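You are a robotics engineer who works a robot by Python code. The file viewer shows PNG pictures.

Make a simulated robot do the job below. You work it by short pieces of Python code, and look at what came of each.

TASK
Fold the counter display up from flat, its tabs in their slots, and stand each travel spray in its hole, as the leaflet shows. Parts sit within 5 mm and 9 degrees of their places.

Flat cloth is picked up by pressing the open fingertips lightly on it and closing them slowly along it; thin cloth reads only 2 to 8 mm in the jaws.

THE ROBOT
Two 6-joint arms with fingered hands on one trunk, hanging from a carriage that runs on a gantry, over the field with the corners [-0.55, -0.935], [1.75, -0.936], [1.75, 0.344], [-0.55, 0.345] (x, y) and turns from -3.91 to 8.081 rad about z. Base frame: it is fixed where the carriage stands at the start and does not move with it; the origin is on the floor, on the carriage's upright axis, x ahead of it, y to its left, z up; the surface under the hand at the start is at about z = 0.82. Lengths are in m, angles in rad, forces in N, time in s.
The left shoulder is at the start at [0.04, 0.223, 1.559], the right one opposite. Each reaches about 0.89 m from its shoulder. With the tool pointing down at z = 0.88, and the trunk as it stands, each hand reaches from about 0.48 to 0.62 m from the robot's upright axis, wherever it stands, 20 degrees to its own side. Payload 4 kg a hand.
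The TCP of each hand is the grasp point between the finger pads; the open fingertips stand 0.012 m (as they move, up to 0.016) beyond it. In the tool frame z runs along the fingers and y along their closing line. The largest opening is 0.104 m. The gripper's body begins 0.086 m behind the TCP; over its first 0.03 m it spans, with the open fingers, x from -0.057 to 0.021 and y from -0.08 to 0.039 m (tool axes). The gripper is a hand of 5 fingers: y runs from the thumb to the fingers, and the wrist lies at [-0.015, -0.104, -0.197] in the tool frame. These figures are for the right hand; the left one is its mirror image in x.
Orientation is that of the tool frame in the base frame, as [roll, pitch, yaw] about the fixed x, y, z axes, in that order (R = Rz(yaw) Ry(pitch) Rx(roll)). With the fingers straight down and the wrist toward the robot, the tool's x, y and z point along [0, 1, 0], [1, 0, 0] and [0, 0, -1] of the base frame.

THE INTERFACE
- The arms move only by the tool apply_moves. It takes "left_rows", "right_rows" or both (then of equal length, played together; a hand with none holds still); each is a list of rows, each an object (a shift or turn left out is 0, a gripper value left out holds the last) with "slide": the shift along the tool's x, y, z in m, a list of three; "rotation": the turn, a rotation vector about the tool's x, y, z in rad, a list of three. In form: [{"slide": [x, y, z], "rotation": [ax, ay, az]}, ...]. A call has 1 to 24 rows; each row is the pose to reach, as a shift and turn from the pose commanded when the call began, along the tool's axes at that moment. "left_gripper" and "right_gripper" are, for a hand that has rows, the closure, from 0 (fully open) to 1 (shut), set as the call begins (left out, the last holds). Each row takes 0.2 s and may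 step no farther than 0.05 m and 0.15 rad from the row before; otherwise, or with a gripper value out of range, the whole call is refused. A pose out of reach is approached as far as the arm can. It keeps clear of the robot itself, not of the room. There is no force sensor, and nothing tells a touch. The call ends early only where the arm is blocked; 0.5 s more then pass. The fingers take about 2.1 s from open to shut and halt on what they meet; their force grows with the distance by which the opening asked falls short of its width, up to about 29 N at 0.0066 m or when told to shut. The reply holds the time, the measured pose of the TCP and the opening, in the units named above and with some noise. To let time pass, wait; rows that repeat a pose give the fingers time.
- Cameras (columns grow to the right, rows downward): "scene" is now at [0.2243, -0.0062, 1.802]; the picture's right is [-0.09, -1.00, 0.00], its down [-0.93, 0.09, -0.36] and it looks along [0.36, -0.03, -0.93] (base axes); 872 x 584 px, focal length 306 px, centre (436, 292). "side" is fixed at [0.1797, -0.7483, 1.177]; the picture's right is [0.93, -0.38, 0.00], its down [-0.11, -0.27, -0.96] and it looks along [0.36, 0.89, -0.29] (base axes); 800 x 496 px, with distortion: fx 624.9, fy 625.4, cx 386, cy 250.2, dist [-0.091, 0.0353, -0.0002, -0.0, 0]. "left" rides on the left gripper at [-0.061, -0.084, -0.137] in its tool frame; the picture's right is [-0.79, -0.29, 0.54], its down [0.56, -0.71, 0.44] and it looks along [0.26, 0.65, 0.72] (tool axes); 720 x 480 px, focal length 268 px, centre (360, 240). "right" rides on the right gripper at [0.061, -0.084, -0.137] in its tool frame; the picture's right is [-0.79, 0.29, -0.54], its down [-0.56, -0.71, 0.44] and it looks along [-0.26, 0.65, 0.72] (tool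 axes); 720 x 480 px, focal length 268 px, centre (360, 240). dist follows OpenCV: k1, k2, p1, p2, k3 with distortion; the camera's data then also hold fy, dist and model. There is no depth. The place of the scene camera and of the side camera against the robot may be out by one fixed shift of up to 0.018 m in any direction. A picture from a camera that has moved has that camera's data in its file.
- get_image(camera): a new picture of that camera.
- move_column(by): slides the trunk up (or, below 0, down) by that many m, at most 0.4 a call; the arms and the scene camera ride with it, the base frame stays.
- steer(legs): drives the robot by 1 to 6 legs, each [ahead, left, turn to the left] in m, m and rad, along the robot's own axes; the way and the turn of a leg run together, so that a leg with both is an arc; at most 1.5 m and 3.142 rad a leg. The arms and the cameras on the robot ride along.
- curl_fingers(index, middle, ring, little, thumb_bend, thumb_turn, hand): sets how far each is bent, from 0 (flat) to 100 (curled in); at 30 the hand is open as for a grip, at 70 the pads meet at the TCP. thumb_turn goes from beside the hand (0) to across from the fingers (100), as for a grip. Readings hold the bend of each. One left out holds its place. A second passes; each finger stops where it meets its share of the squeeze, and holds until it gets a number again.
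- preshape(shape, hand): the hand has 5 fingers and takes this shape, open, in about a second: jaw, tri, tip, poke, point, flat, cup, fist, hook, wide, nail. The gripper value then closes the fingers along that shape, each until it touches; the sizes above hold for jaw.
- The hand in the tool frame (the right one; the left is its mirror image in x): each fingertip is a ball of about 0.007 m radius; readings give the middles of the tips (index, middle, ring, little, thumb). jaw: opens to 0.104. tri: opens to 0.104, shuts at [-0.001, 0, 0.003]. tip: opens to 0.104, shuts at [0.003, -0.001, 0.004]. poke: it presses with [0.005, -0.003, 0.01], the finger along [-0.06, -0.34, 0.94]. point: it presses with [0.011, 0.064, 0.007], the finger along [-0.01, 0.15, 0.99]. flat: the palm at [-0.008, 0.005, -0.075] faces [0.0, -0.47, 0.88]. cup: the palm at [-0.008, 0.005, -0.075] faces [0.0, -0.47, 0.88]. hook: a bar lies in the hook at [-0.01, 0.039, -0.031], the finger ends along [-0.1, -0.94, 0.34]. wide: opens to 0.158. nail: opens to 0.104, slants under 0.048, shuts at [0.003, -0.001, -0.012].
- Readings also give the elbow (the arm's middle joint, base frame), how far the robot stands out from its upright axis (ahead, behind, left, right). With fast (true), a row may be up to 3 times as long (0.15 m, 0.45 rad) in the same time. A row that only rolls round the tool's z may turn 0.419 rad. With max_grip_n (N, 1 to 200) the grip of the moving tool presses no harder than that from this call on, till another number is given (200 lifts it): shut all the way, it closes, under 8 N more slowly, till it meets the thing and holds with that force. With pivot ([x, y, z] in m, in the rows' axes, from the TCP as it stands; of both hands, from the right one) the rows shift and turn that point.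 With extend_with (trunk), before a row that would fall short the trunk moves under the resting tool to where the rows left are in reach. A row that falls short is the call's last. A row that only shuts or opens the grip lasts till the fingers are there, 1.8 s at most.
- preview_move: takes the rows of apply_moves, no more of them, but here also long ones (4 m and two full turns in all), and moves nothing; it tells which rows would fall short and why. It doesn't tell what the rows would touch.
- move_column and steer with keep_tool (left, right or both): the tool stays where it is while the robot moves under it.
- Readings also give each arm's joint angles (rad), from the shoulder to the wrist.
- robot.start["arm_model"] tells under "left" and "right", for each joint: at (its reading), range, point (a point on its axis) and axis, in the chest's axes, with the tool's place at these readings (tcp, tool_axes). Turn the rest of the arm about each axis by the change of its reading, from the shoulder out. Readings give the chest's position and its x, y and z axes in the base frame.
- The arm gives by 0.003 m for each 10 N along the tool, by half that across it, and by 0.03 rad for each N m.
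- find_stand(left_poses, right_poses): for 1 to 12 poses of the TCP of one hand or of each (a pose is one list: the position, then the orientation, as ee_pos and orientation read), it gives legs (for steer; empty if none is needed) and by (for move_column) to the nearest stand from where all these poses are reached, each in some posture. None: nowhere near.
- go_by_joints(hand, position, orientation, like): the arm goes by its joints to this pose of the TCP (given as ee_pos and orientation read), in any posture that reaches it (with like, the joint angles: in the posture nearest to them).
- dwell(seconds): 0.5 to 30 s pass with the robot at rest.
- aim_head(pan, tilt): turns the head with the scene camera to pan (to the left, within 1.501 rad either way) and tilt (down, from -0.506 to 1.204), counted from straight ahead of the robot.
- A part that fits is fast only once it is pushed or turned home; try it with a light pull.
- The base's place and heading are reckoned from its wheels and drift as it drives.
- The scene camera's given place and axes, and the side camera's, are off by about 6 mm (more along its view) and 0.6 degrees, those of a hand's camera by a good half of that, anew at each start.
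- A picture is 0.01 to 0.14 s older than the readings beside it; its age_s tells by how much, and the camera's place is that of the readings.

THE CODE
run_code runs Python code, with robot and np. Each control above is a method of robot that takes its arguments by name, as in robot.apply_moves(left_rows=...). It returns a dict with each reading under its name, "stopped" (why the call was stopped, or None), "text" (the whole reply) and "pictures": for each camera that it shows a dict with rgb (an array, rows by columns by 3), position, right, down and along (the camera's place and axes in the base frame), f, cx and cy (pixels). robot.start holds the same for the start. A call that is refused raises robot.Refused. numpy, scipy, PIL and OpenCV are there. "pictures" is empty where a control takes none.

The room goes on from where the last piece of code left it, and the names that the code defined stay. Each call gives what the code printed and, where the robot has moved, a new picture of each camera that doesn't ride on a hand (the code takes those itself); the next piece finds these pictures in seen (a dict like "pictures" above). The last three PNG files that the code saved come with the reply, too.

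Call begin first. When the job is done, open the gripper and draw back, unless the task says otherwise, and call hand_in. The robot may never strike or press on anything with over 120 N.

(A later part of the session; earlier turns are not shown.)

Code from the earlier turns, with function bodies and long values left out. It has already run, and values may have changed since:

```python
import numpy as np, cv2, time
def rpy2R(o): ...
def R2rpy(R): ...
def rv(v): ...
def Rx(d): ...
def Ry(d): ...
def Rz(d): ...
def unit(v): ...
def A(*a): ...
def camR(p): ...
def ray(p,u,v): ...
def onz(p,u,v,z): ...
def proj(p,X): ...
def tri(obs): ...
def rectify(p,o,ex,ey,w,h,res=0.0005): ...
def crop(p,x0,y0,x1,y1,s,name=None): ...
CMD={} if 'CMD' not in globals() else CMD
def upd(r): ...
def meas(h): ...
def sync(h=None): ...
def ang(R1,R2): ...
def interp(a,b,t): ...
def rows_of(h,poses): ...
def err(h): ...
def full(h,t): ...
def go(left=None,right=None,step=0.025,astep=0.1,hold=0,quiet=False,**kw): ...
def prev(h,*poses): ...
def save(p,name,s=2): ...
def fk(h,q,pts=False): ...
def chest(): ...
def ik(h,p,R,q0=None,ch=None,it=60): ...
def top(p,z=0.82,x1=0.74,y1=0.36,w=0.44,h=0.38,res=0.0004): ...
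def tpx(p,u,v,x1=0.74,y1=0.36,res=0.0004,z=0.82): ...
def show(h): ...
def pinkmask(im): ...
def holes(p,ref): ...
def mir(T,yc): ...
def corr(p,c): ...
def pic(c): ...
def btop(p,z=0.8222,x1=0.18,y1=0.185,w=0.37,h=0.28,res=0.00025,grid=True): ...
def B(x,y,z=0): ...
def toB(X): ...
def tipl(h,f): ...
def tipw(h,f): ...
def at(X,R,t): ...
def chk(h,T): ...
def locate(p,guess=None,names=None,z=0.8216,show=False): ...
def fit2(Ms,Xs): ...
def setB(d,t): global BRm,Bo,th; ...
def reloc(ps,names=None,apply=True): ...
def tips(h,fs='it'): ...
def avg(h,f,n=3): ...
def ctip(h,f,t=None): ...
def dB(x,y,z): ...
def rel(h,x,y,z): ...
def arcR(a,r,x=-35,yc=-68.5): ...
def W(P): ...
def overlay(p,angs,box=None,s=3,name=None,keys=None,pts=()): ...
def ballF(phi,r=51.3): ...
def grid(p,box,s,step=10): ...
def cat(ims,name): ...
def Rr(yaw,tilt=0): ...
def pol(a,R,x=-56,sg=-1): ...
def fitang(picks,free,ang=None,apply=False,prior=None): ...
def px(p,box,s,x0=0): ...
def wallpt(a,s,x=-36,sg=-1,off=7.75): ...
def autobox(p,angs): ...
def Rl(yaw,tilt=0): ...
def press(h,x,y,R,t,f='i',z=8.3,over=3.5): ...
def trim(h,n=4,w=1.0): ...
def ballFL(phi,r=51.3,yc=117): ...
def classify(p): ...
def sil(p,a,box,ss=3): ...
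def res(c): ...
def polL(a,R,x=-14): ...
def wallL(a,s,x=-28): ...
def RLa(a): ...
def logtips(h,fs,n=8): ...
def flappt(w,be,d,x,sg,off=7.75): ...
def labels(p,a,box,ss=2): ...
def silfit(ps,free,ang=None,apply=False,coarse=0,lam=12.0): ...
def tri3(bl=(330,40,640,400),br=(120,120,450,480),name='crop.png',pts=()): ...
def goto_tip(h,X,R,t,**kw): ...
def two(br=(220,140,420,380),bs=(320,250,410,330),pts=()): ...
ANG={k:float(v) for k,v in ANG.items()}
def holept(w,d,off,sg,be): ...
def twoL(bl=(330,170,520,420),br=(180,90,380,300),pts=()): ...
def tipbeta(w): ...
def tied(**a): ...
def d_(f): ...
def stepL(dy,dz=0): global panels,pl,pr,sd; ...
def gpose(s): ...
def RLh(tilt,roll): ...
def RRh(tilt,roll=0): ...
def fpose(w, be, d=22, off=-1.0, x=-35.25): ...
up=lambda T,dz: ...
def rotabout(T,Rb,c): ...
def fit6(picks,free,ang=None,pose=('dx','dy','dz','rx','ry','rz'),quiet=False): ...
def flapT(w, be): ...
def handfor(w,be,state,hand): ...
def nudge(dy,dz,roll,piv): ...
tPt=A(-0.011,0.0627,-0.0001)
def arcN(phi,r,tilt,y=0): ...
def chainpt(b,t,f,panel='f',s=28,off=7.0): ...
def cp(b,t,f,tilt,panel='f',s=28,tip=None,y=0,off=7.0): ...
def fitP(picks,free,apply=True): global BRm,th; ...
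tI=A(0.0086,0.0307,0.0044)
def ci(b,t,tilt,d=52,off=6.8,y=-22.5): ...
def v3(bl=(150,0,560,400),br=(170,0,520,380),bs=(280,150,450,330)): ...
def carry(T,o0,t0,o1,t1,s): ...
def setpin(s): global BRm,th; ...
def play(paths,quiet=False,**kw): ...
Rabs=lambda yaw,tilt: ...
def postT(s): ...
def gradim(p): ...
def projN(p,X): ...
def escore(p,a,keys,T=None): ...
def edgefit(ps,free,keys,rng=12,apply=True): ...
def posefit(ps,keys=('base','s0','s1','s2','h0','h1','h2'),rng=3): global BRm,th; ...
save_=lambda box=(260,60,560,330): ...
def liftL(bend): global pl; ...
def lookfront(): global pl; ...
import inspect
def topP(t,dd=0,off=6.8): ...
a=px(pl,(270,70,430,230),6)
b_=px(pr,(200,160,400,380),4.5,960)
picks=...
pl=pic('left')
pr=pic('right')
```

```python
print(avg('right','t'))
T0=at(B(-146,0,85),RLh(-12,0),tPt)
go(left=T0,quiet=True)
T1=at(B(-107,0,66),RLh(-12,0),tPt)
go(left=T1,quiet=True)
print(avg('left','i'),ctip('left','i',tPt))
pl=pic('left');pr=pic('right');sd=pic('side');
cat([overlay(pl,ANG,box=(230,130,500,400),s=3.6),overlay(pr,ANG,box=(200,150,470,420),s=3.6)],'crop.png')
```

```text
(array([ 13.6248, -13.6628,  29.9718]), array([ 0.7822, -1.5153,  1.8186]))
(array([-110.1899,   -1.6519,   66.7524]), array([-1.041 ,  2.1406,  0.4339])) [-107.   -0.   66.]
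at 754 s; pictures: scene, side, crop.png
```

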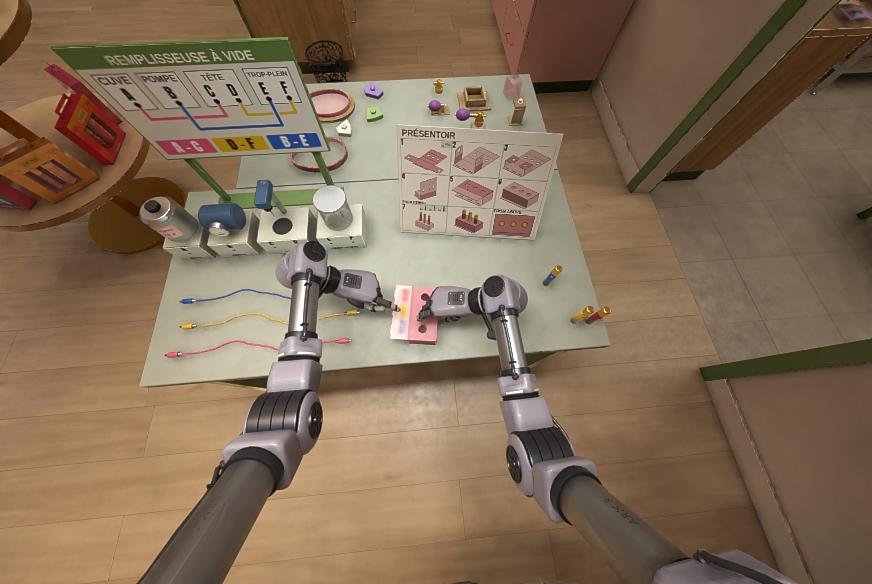

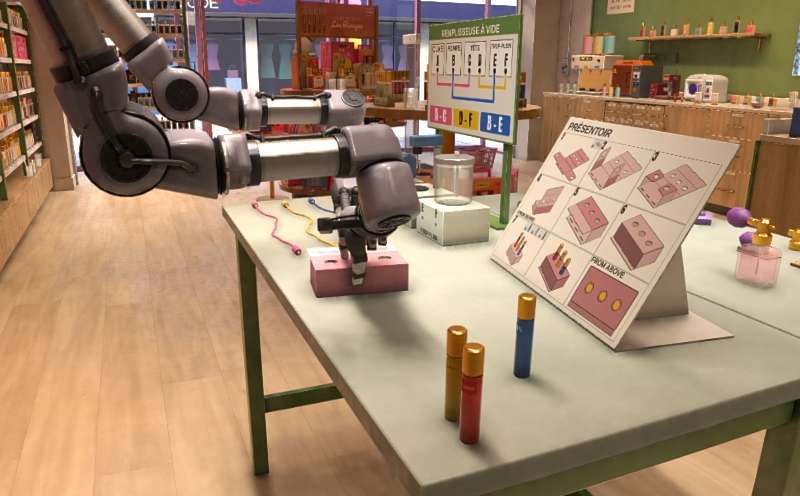

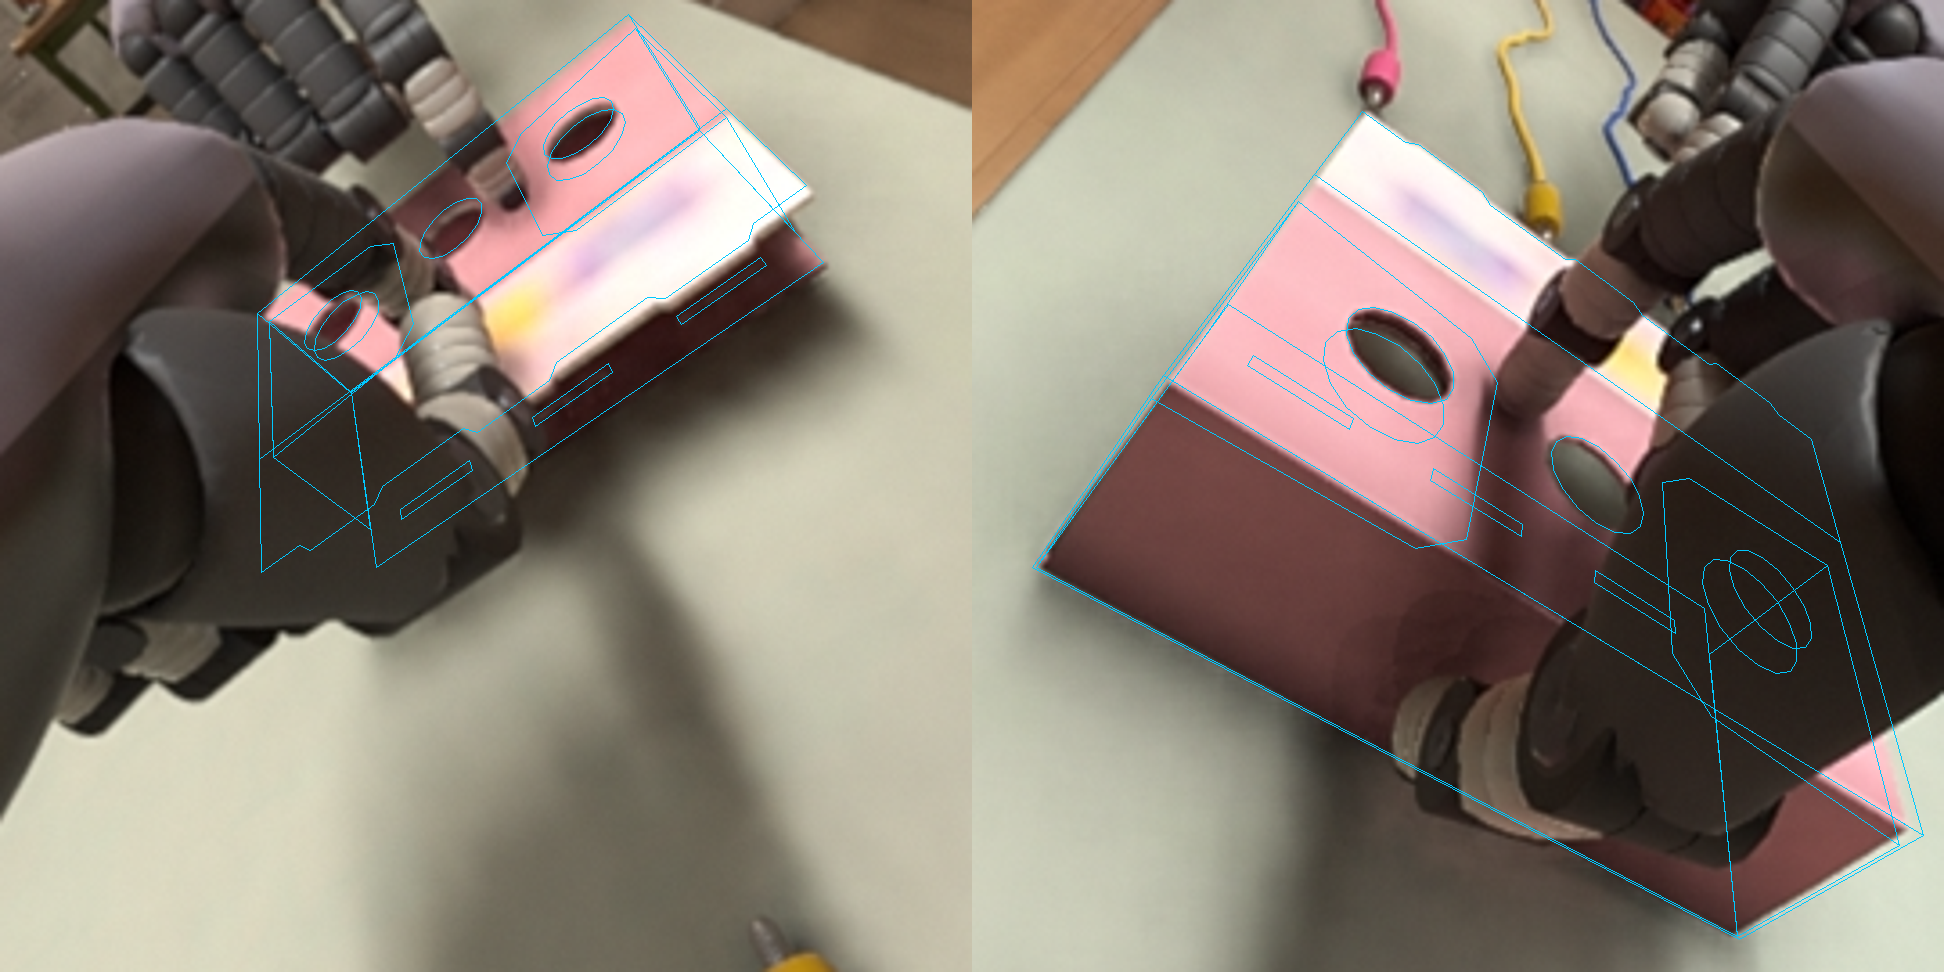

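```python
upd(robot.curl_fingers(thumb_bend=54,hand='right')); upd(robot.dwell(seconds=0.6))
show('right'); print(avg('right','t'),avg('right','i'))
pr=pic('right')
cat([overlay(pr,ANG,box=(200,150,470,420),s=3.6)],'crop.png')
```

```text
right fingers [51.0, 93.0, 95.0, 96.0, 53.0, 100.0] 0.0458 [[7.5, 30.6, 5.4], [-9.9, -2.7, -46.2], [-26.5, -6.7, -55.4], [-42.4, -8.8, -61.9], [1.7, -29.7, 2.6]]
(array([  8.6887, -16.2657,  31.5534]), array([-0.1178,  0.0847,  2.1186])) (array([-48.356 , -21.872 ,  51.3534]), array([-0.1178,  0.0847,  2.1186]))
at 755 s; pictures: scene, side, crop.png
```

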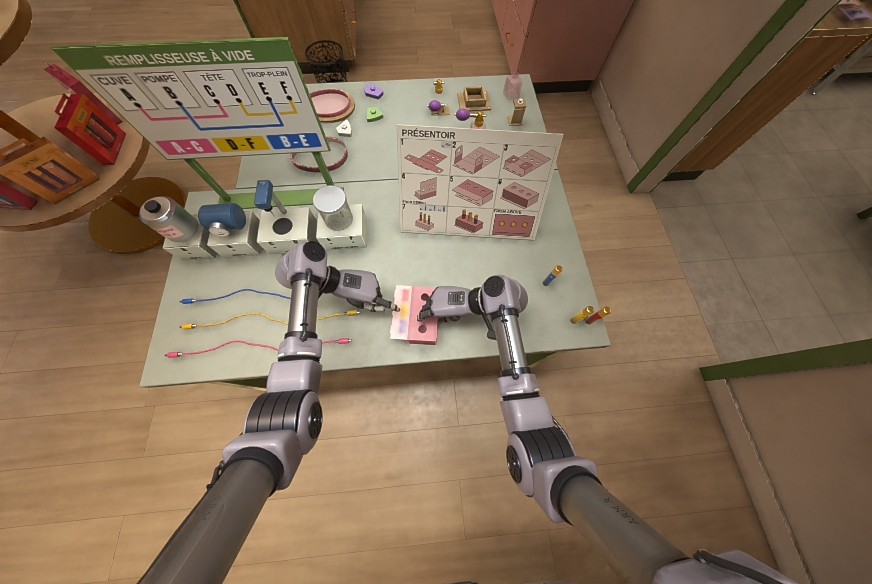

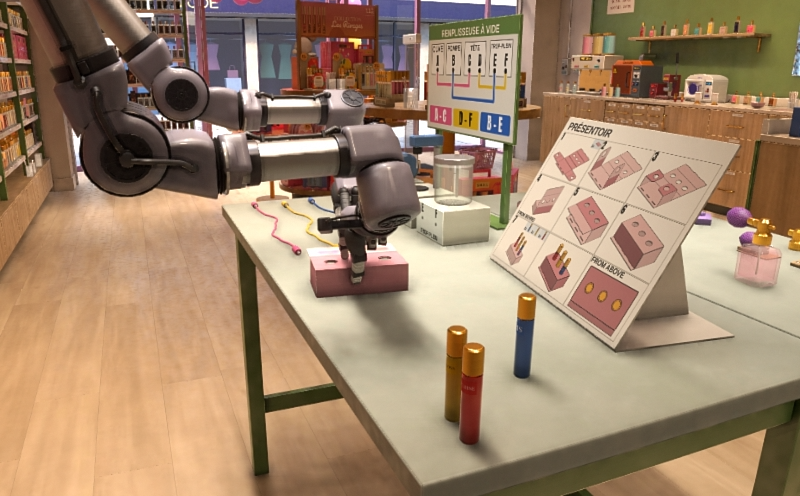

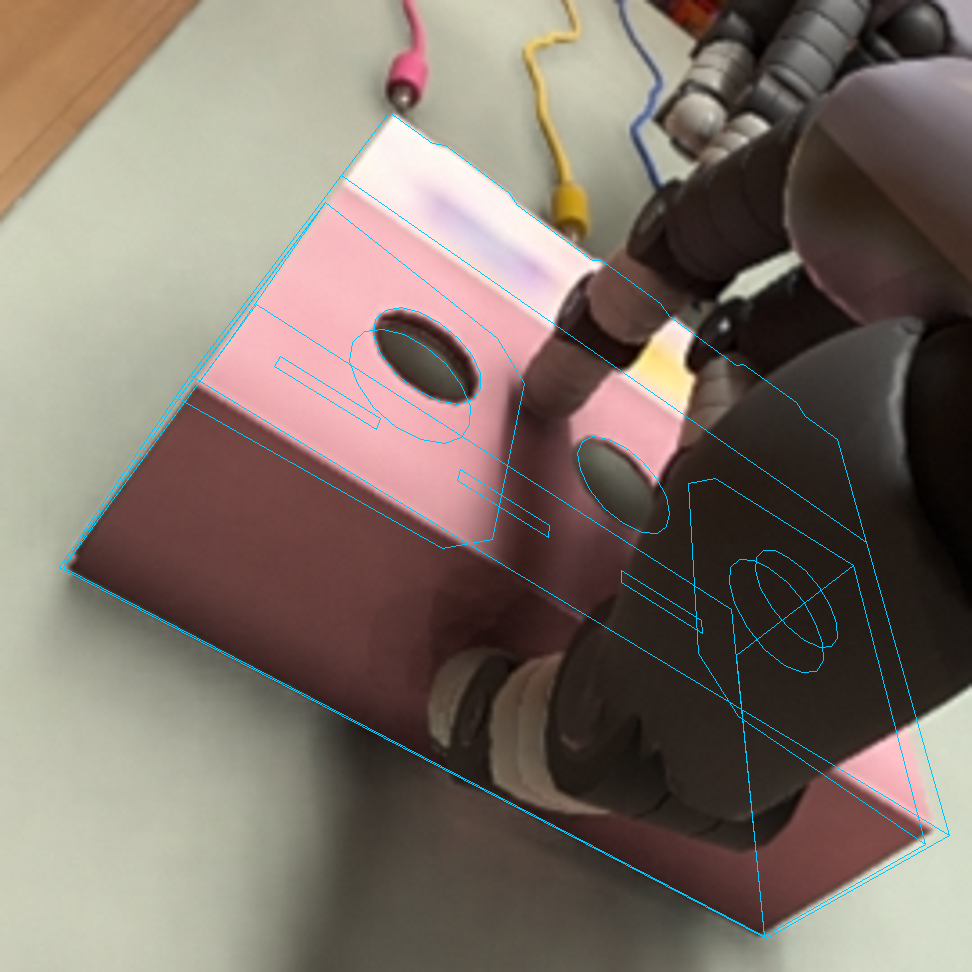

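```python
LOFF=A(2.5,1.5,0)
def lf(f,s=35,t=91,off=7.5,y=-14,tilt=-12,b=90):
    x,z=chainpt(b,t,f,'f',s,off); return at(B(x+LOFF[0],y+LOFF[1],z),RLh(tilt,0),tPt)
go(left=lf(0,off=15),quiet=True,step=0.01)
play({'left':[lf(f) for f in np.linspace(0,25,8)]},quiet=True)
print(avg('left','i'),chainpt(90,91,25,'f',35,7.5),avg('right','i'))
ANG.update(b=90,t=91,f=25)
pl=pic('left');pr=pic('right');sd=pic('side');
cat([overlay(pl,ANG,box=(230,100,500,370),s=3.6),overlay(pr,ANG,box=(200,150,470,420),s=3.6)],'crop.png')
```

```text
(array([-110.0468,  -15.3827,   40.2256]), array([-0.1243,  3.6641,  0.8983])) [-109.9341   38.1355] (array([-48.3862, -19.4883,  52.6862]), array([ 1.7822, -1.1153,  2.3186]))
at 758 s; pictures: scene, side, crop.png
```

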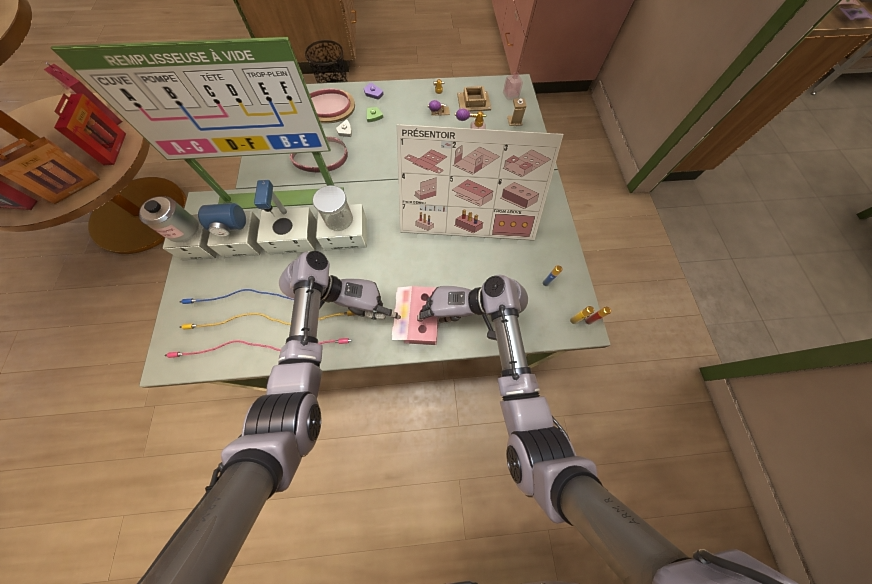

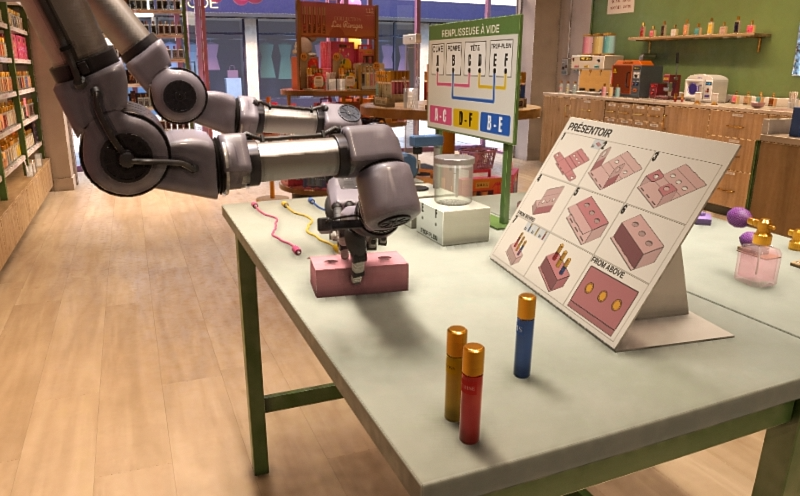

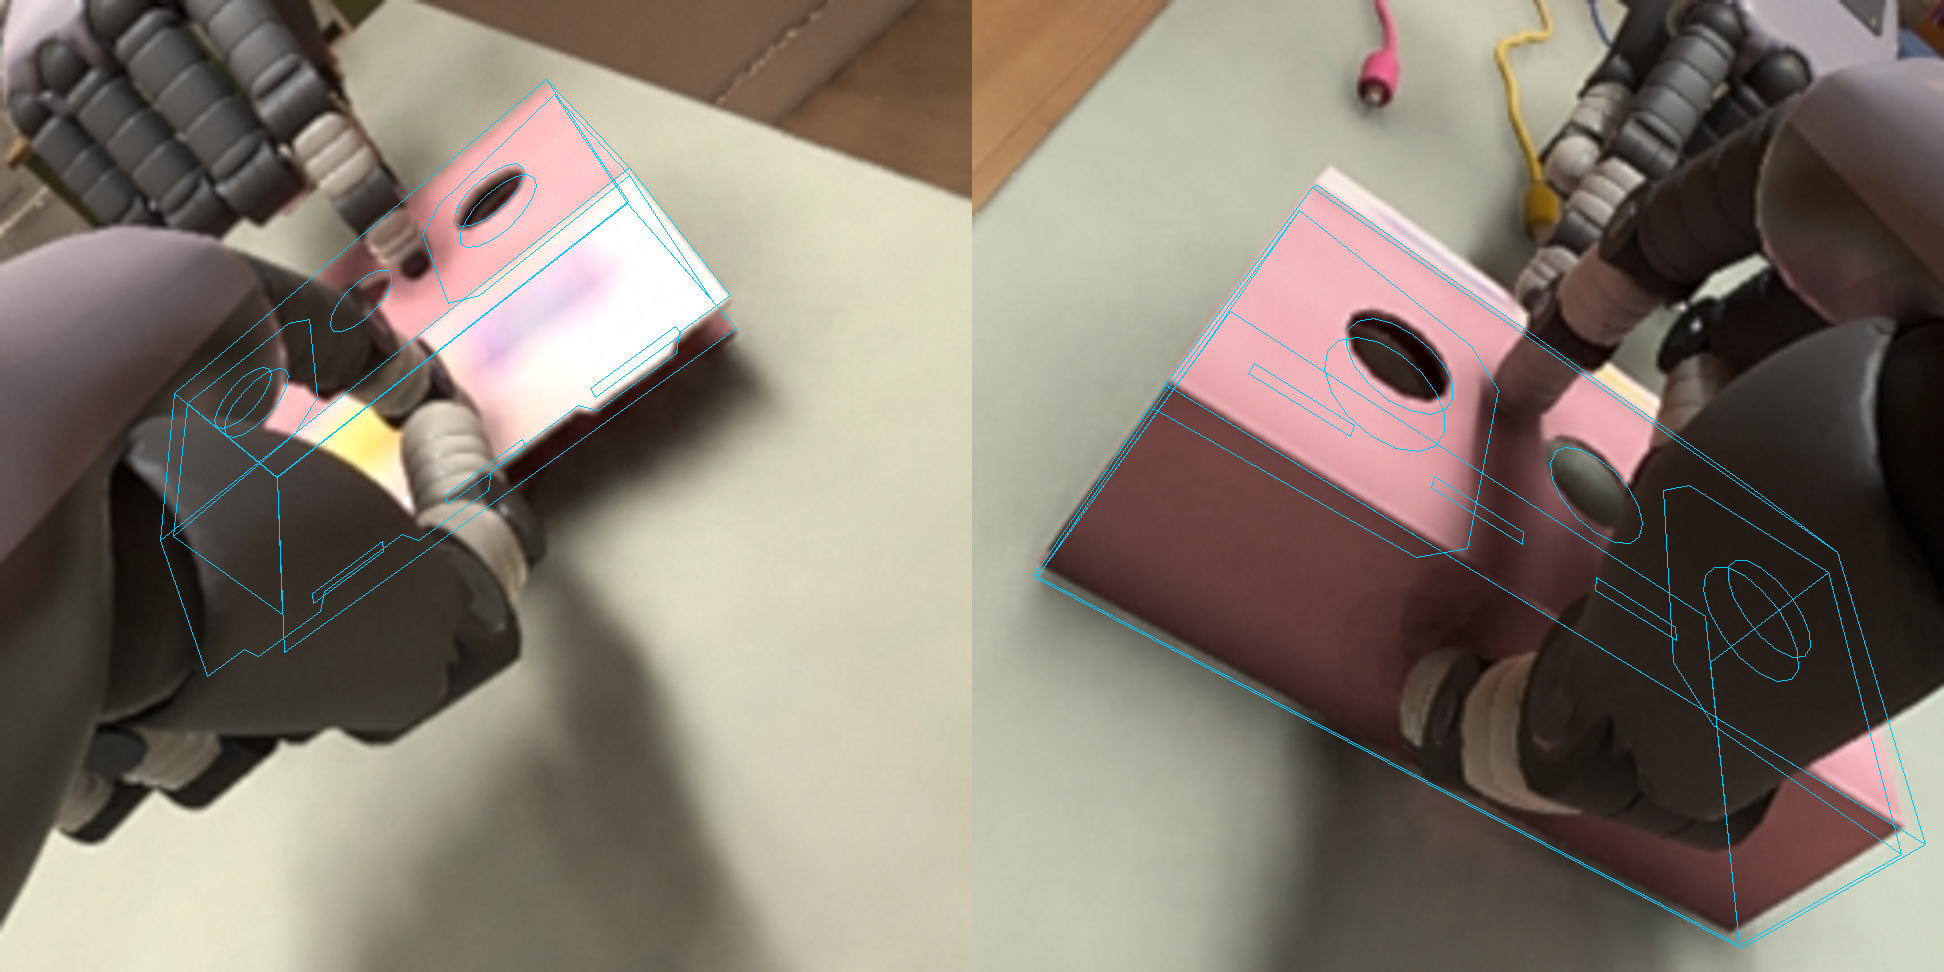

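```python
play({'left':[lf(f) for f in np.linspace(25,55,10)]},quiet=True)
print(avg('left','i'),chainpt(90,91,55,'f',35,7.5),avg('right','i'),avg('right','t'))
ANG.update(b=90,t=91,f=55)
pl=pic('left');pr=pic('right');sd=pic('side');
def v2(bl=(290,90,470,270),br=(200,150,470,420),ov=True):
    if ov: cat([overlay(pl,ANG,box=bl,s=972/(bl[2]-bl[0])),overlay(pr,ANG,box=br,s=972/(br[2]-br[0]))],'crop.png')
    cat([crop(pl,*bl,972/(bl[2]-bl[0])),crop(pr,*br,972/(br[2]-br[0]))],'crop2.png')
v2()
```

```text
(array([-105.7382,  -12.9399,   22.3819]), array([0.3272, 4.5322, 1.2187])) [-100.9781   21.9152] (array([-48.8103, -19.3462,  52.4862]), array([ 1.9822, -0.7153,  2.1186])) (array([  9.1856, -14.1011,  31.5534]), array([ 1.9822, -0.7153,  2.1186]))
at 761 s; pictures: scene, side, crop.png, crop2.png
```

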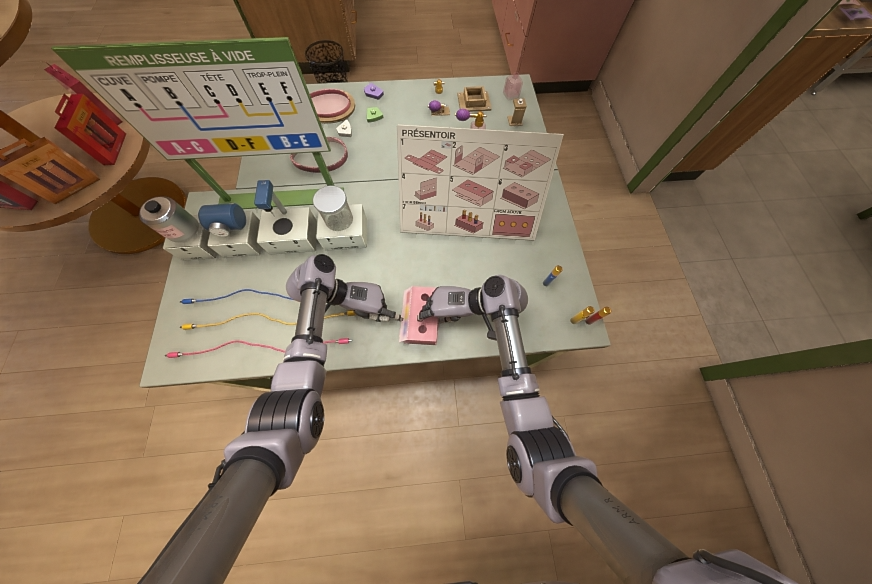

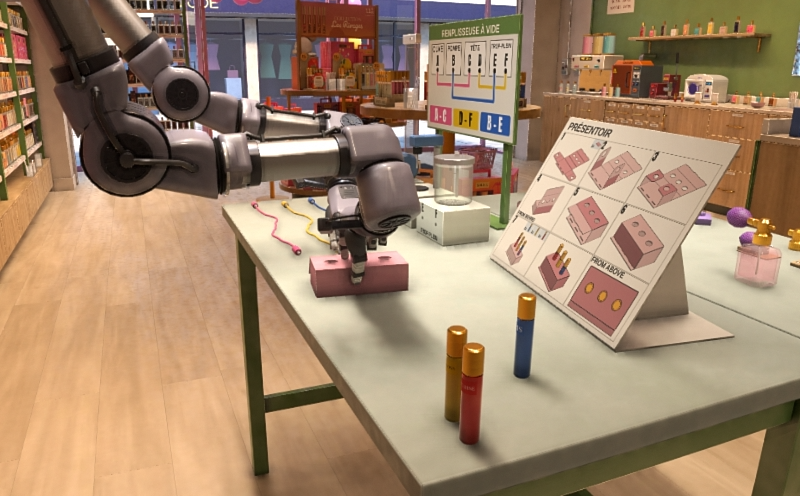

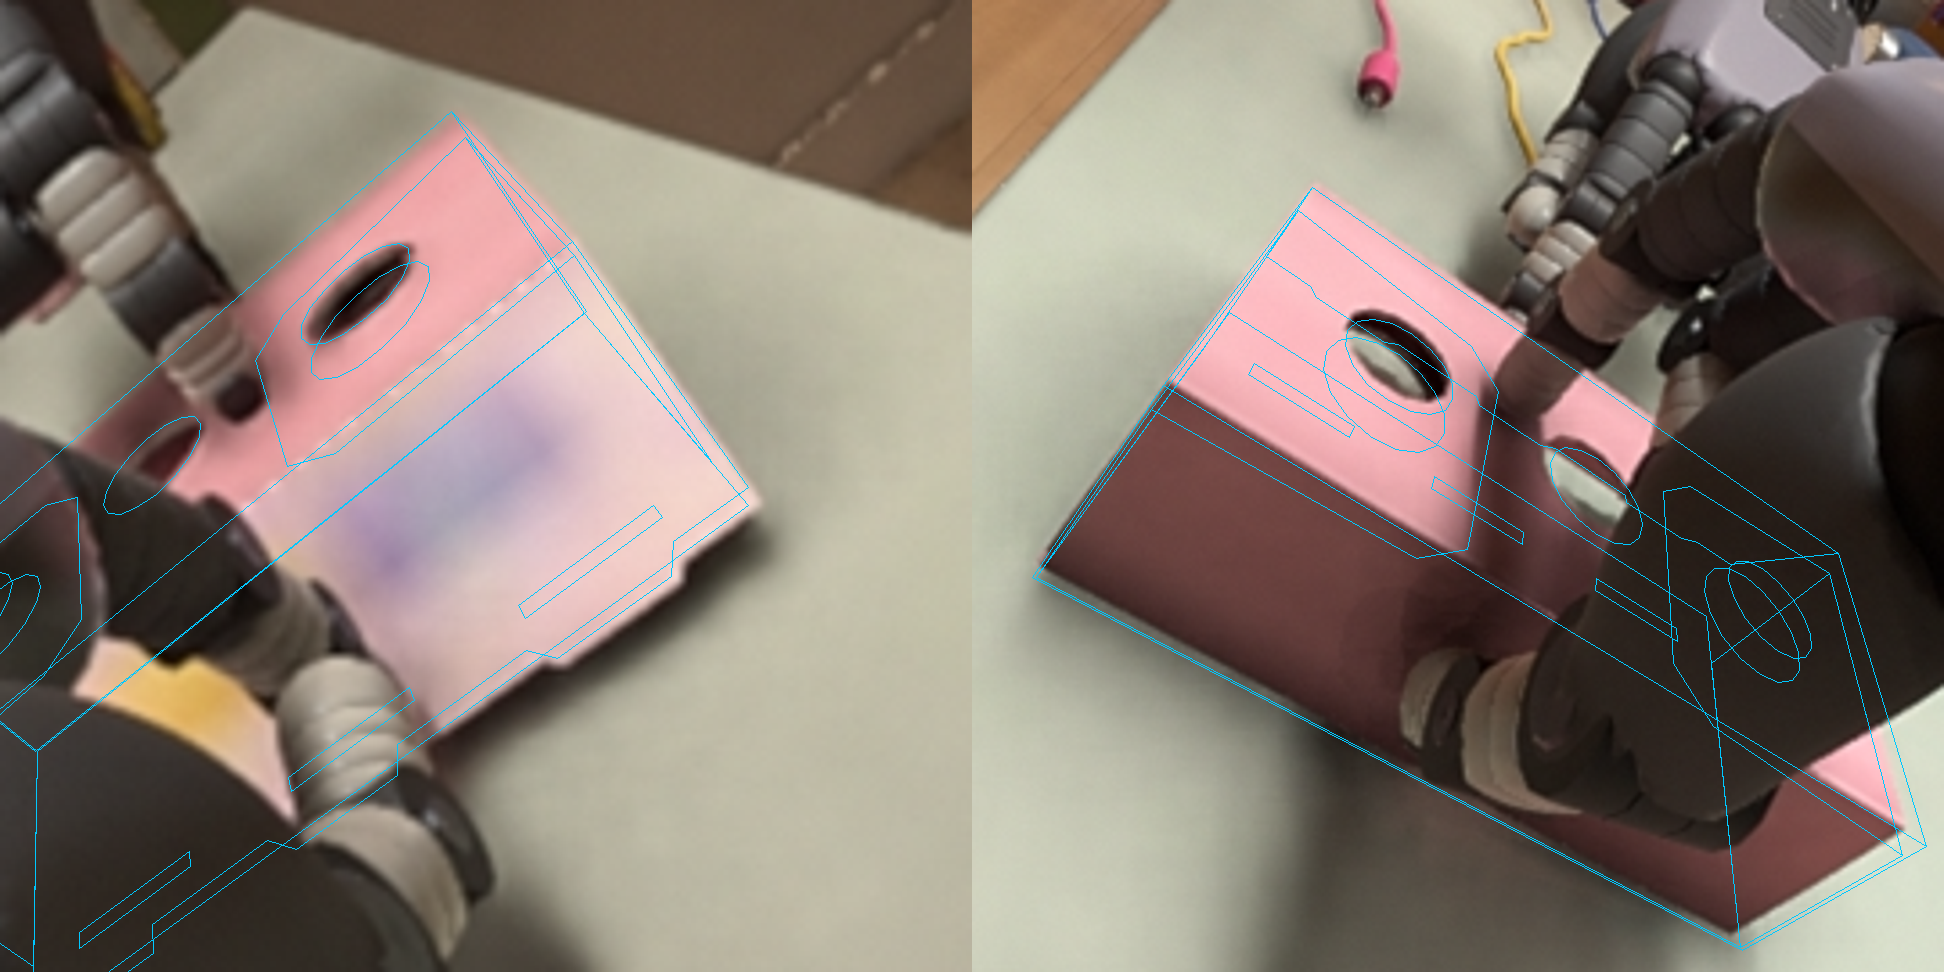

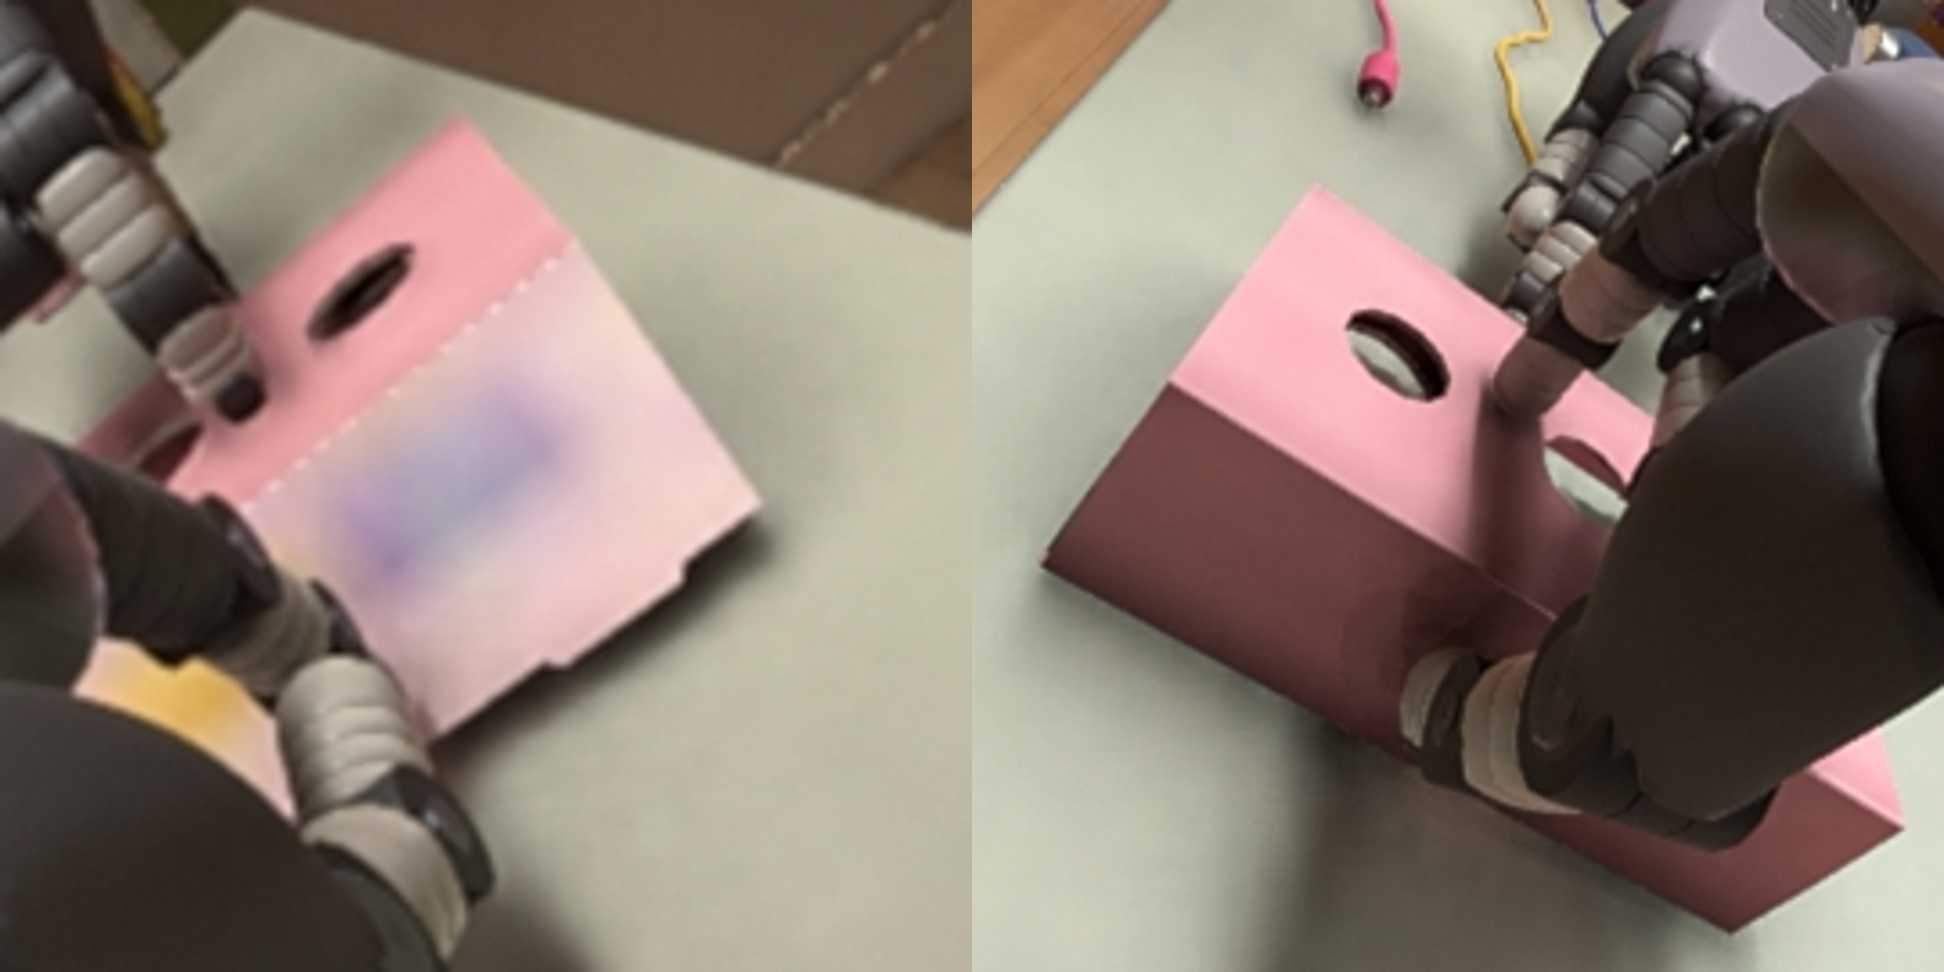

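```python
def lx(x,z,y=-12.5,tilt=-12): return at(B(x,y,z),RLh(tilt,0),tPt)
print(ctip('left','i',tPt))
play({'left':[lx(-96.5,20.5),lx(-94.5,19.3),lx(-92.5,18.3)]},quiet=True)
print(avg('left','i'))
TR0=CMD['right']; cth=TR0[0]+TR0[1]@tipl('right','t'); print(toB(cth))
def rr(a): return rotabout(TR0,Ry(a),cth)
T=rr(6); print('index at +6',toB(T[0]+T[1]@tI), toB(TR0[0]+TR0[1]@tI))
```

```text
[-98.4781 -12.5     21.9152]
(array([-96.9806, -16.7991,  18.6142]), array([-2.7375,  4.8517,  0.1339]))
[  8.8191 -16.2601  29.5772]
index at +6 [-45.6405 -22.7053  55.8758] [-48.0911 -22.7053  50.0392]
at 762 s; pictures: scene, side
```

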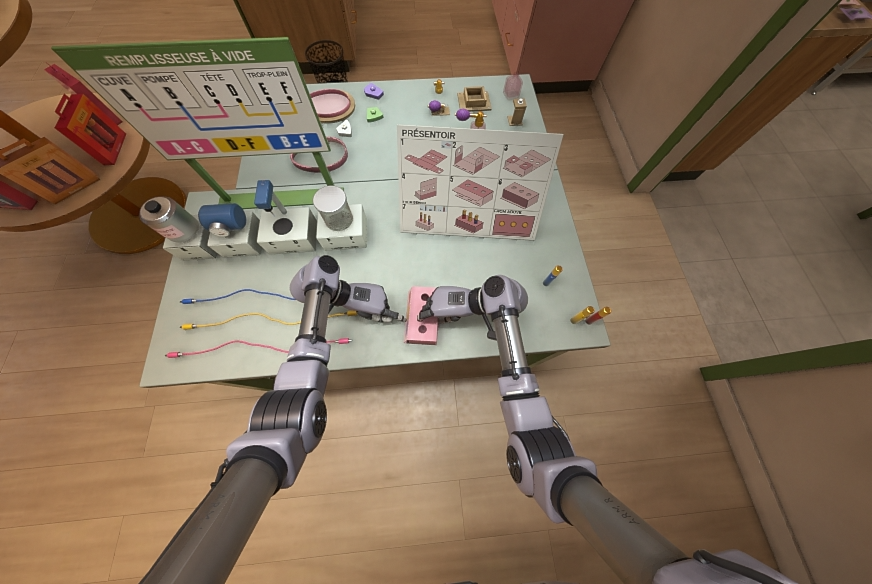

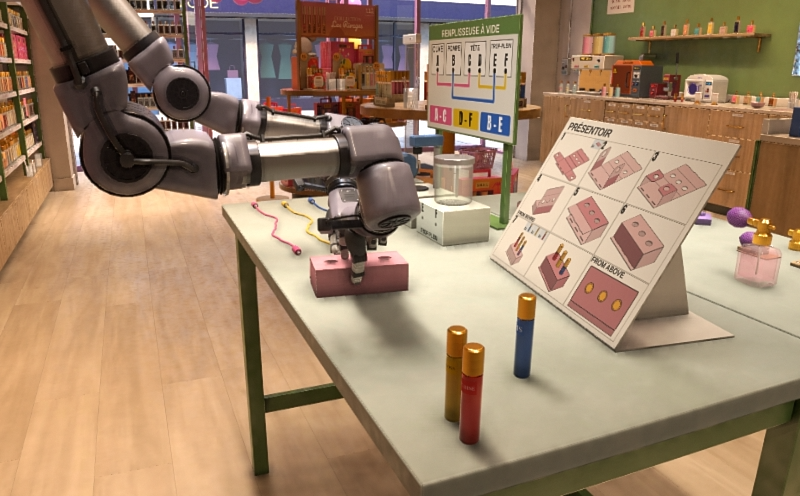

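```python
play({'left':[lx(-92.3,18.6),lx(-92,19.3),lx(-91.5,20.3),lx(-90.8,21.5),lx(-90,23),lx(-89,24.5)],'right':[rr(a) for a in [1,2,3,4,5,6]]},quiet=True)
print(avg('left','i'),avg('right','i'),avg('right','t'))
ANG.update(b=90,t=89,f=72)
pl=pic('left');pr=pic('right');sd=pic('side');v2()
```

```text
(array([-91.5551, -13.3225,  21.6084]), array([-0.7484,  2.4173, -1.0661])) (array([-43.7802, -20.8003,  53.8546]), array([ 0.5969, -2.3937, -1.4959])) (array([  8.1683, -14.3037,  28.8737]), array([ 0.5969, -2.3937, -1.4959]))
at 764 s; pictures: scene, side, crop.png, crop2.png
```

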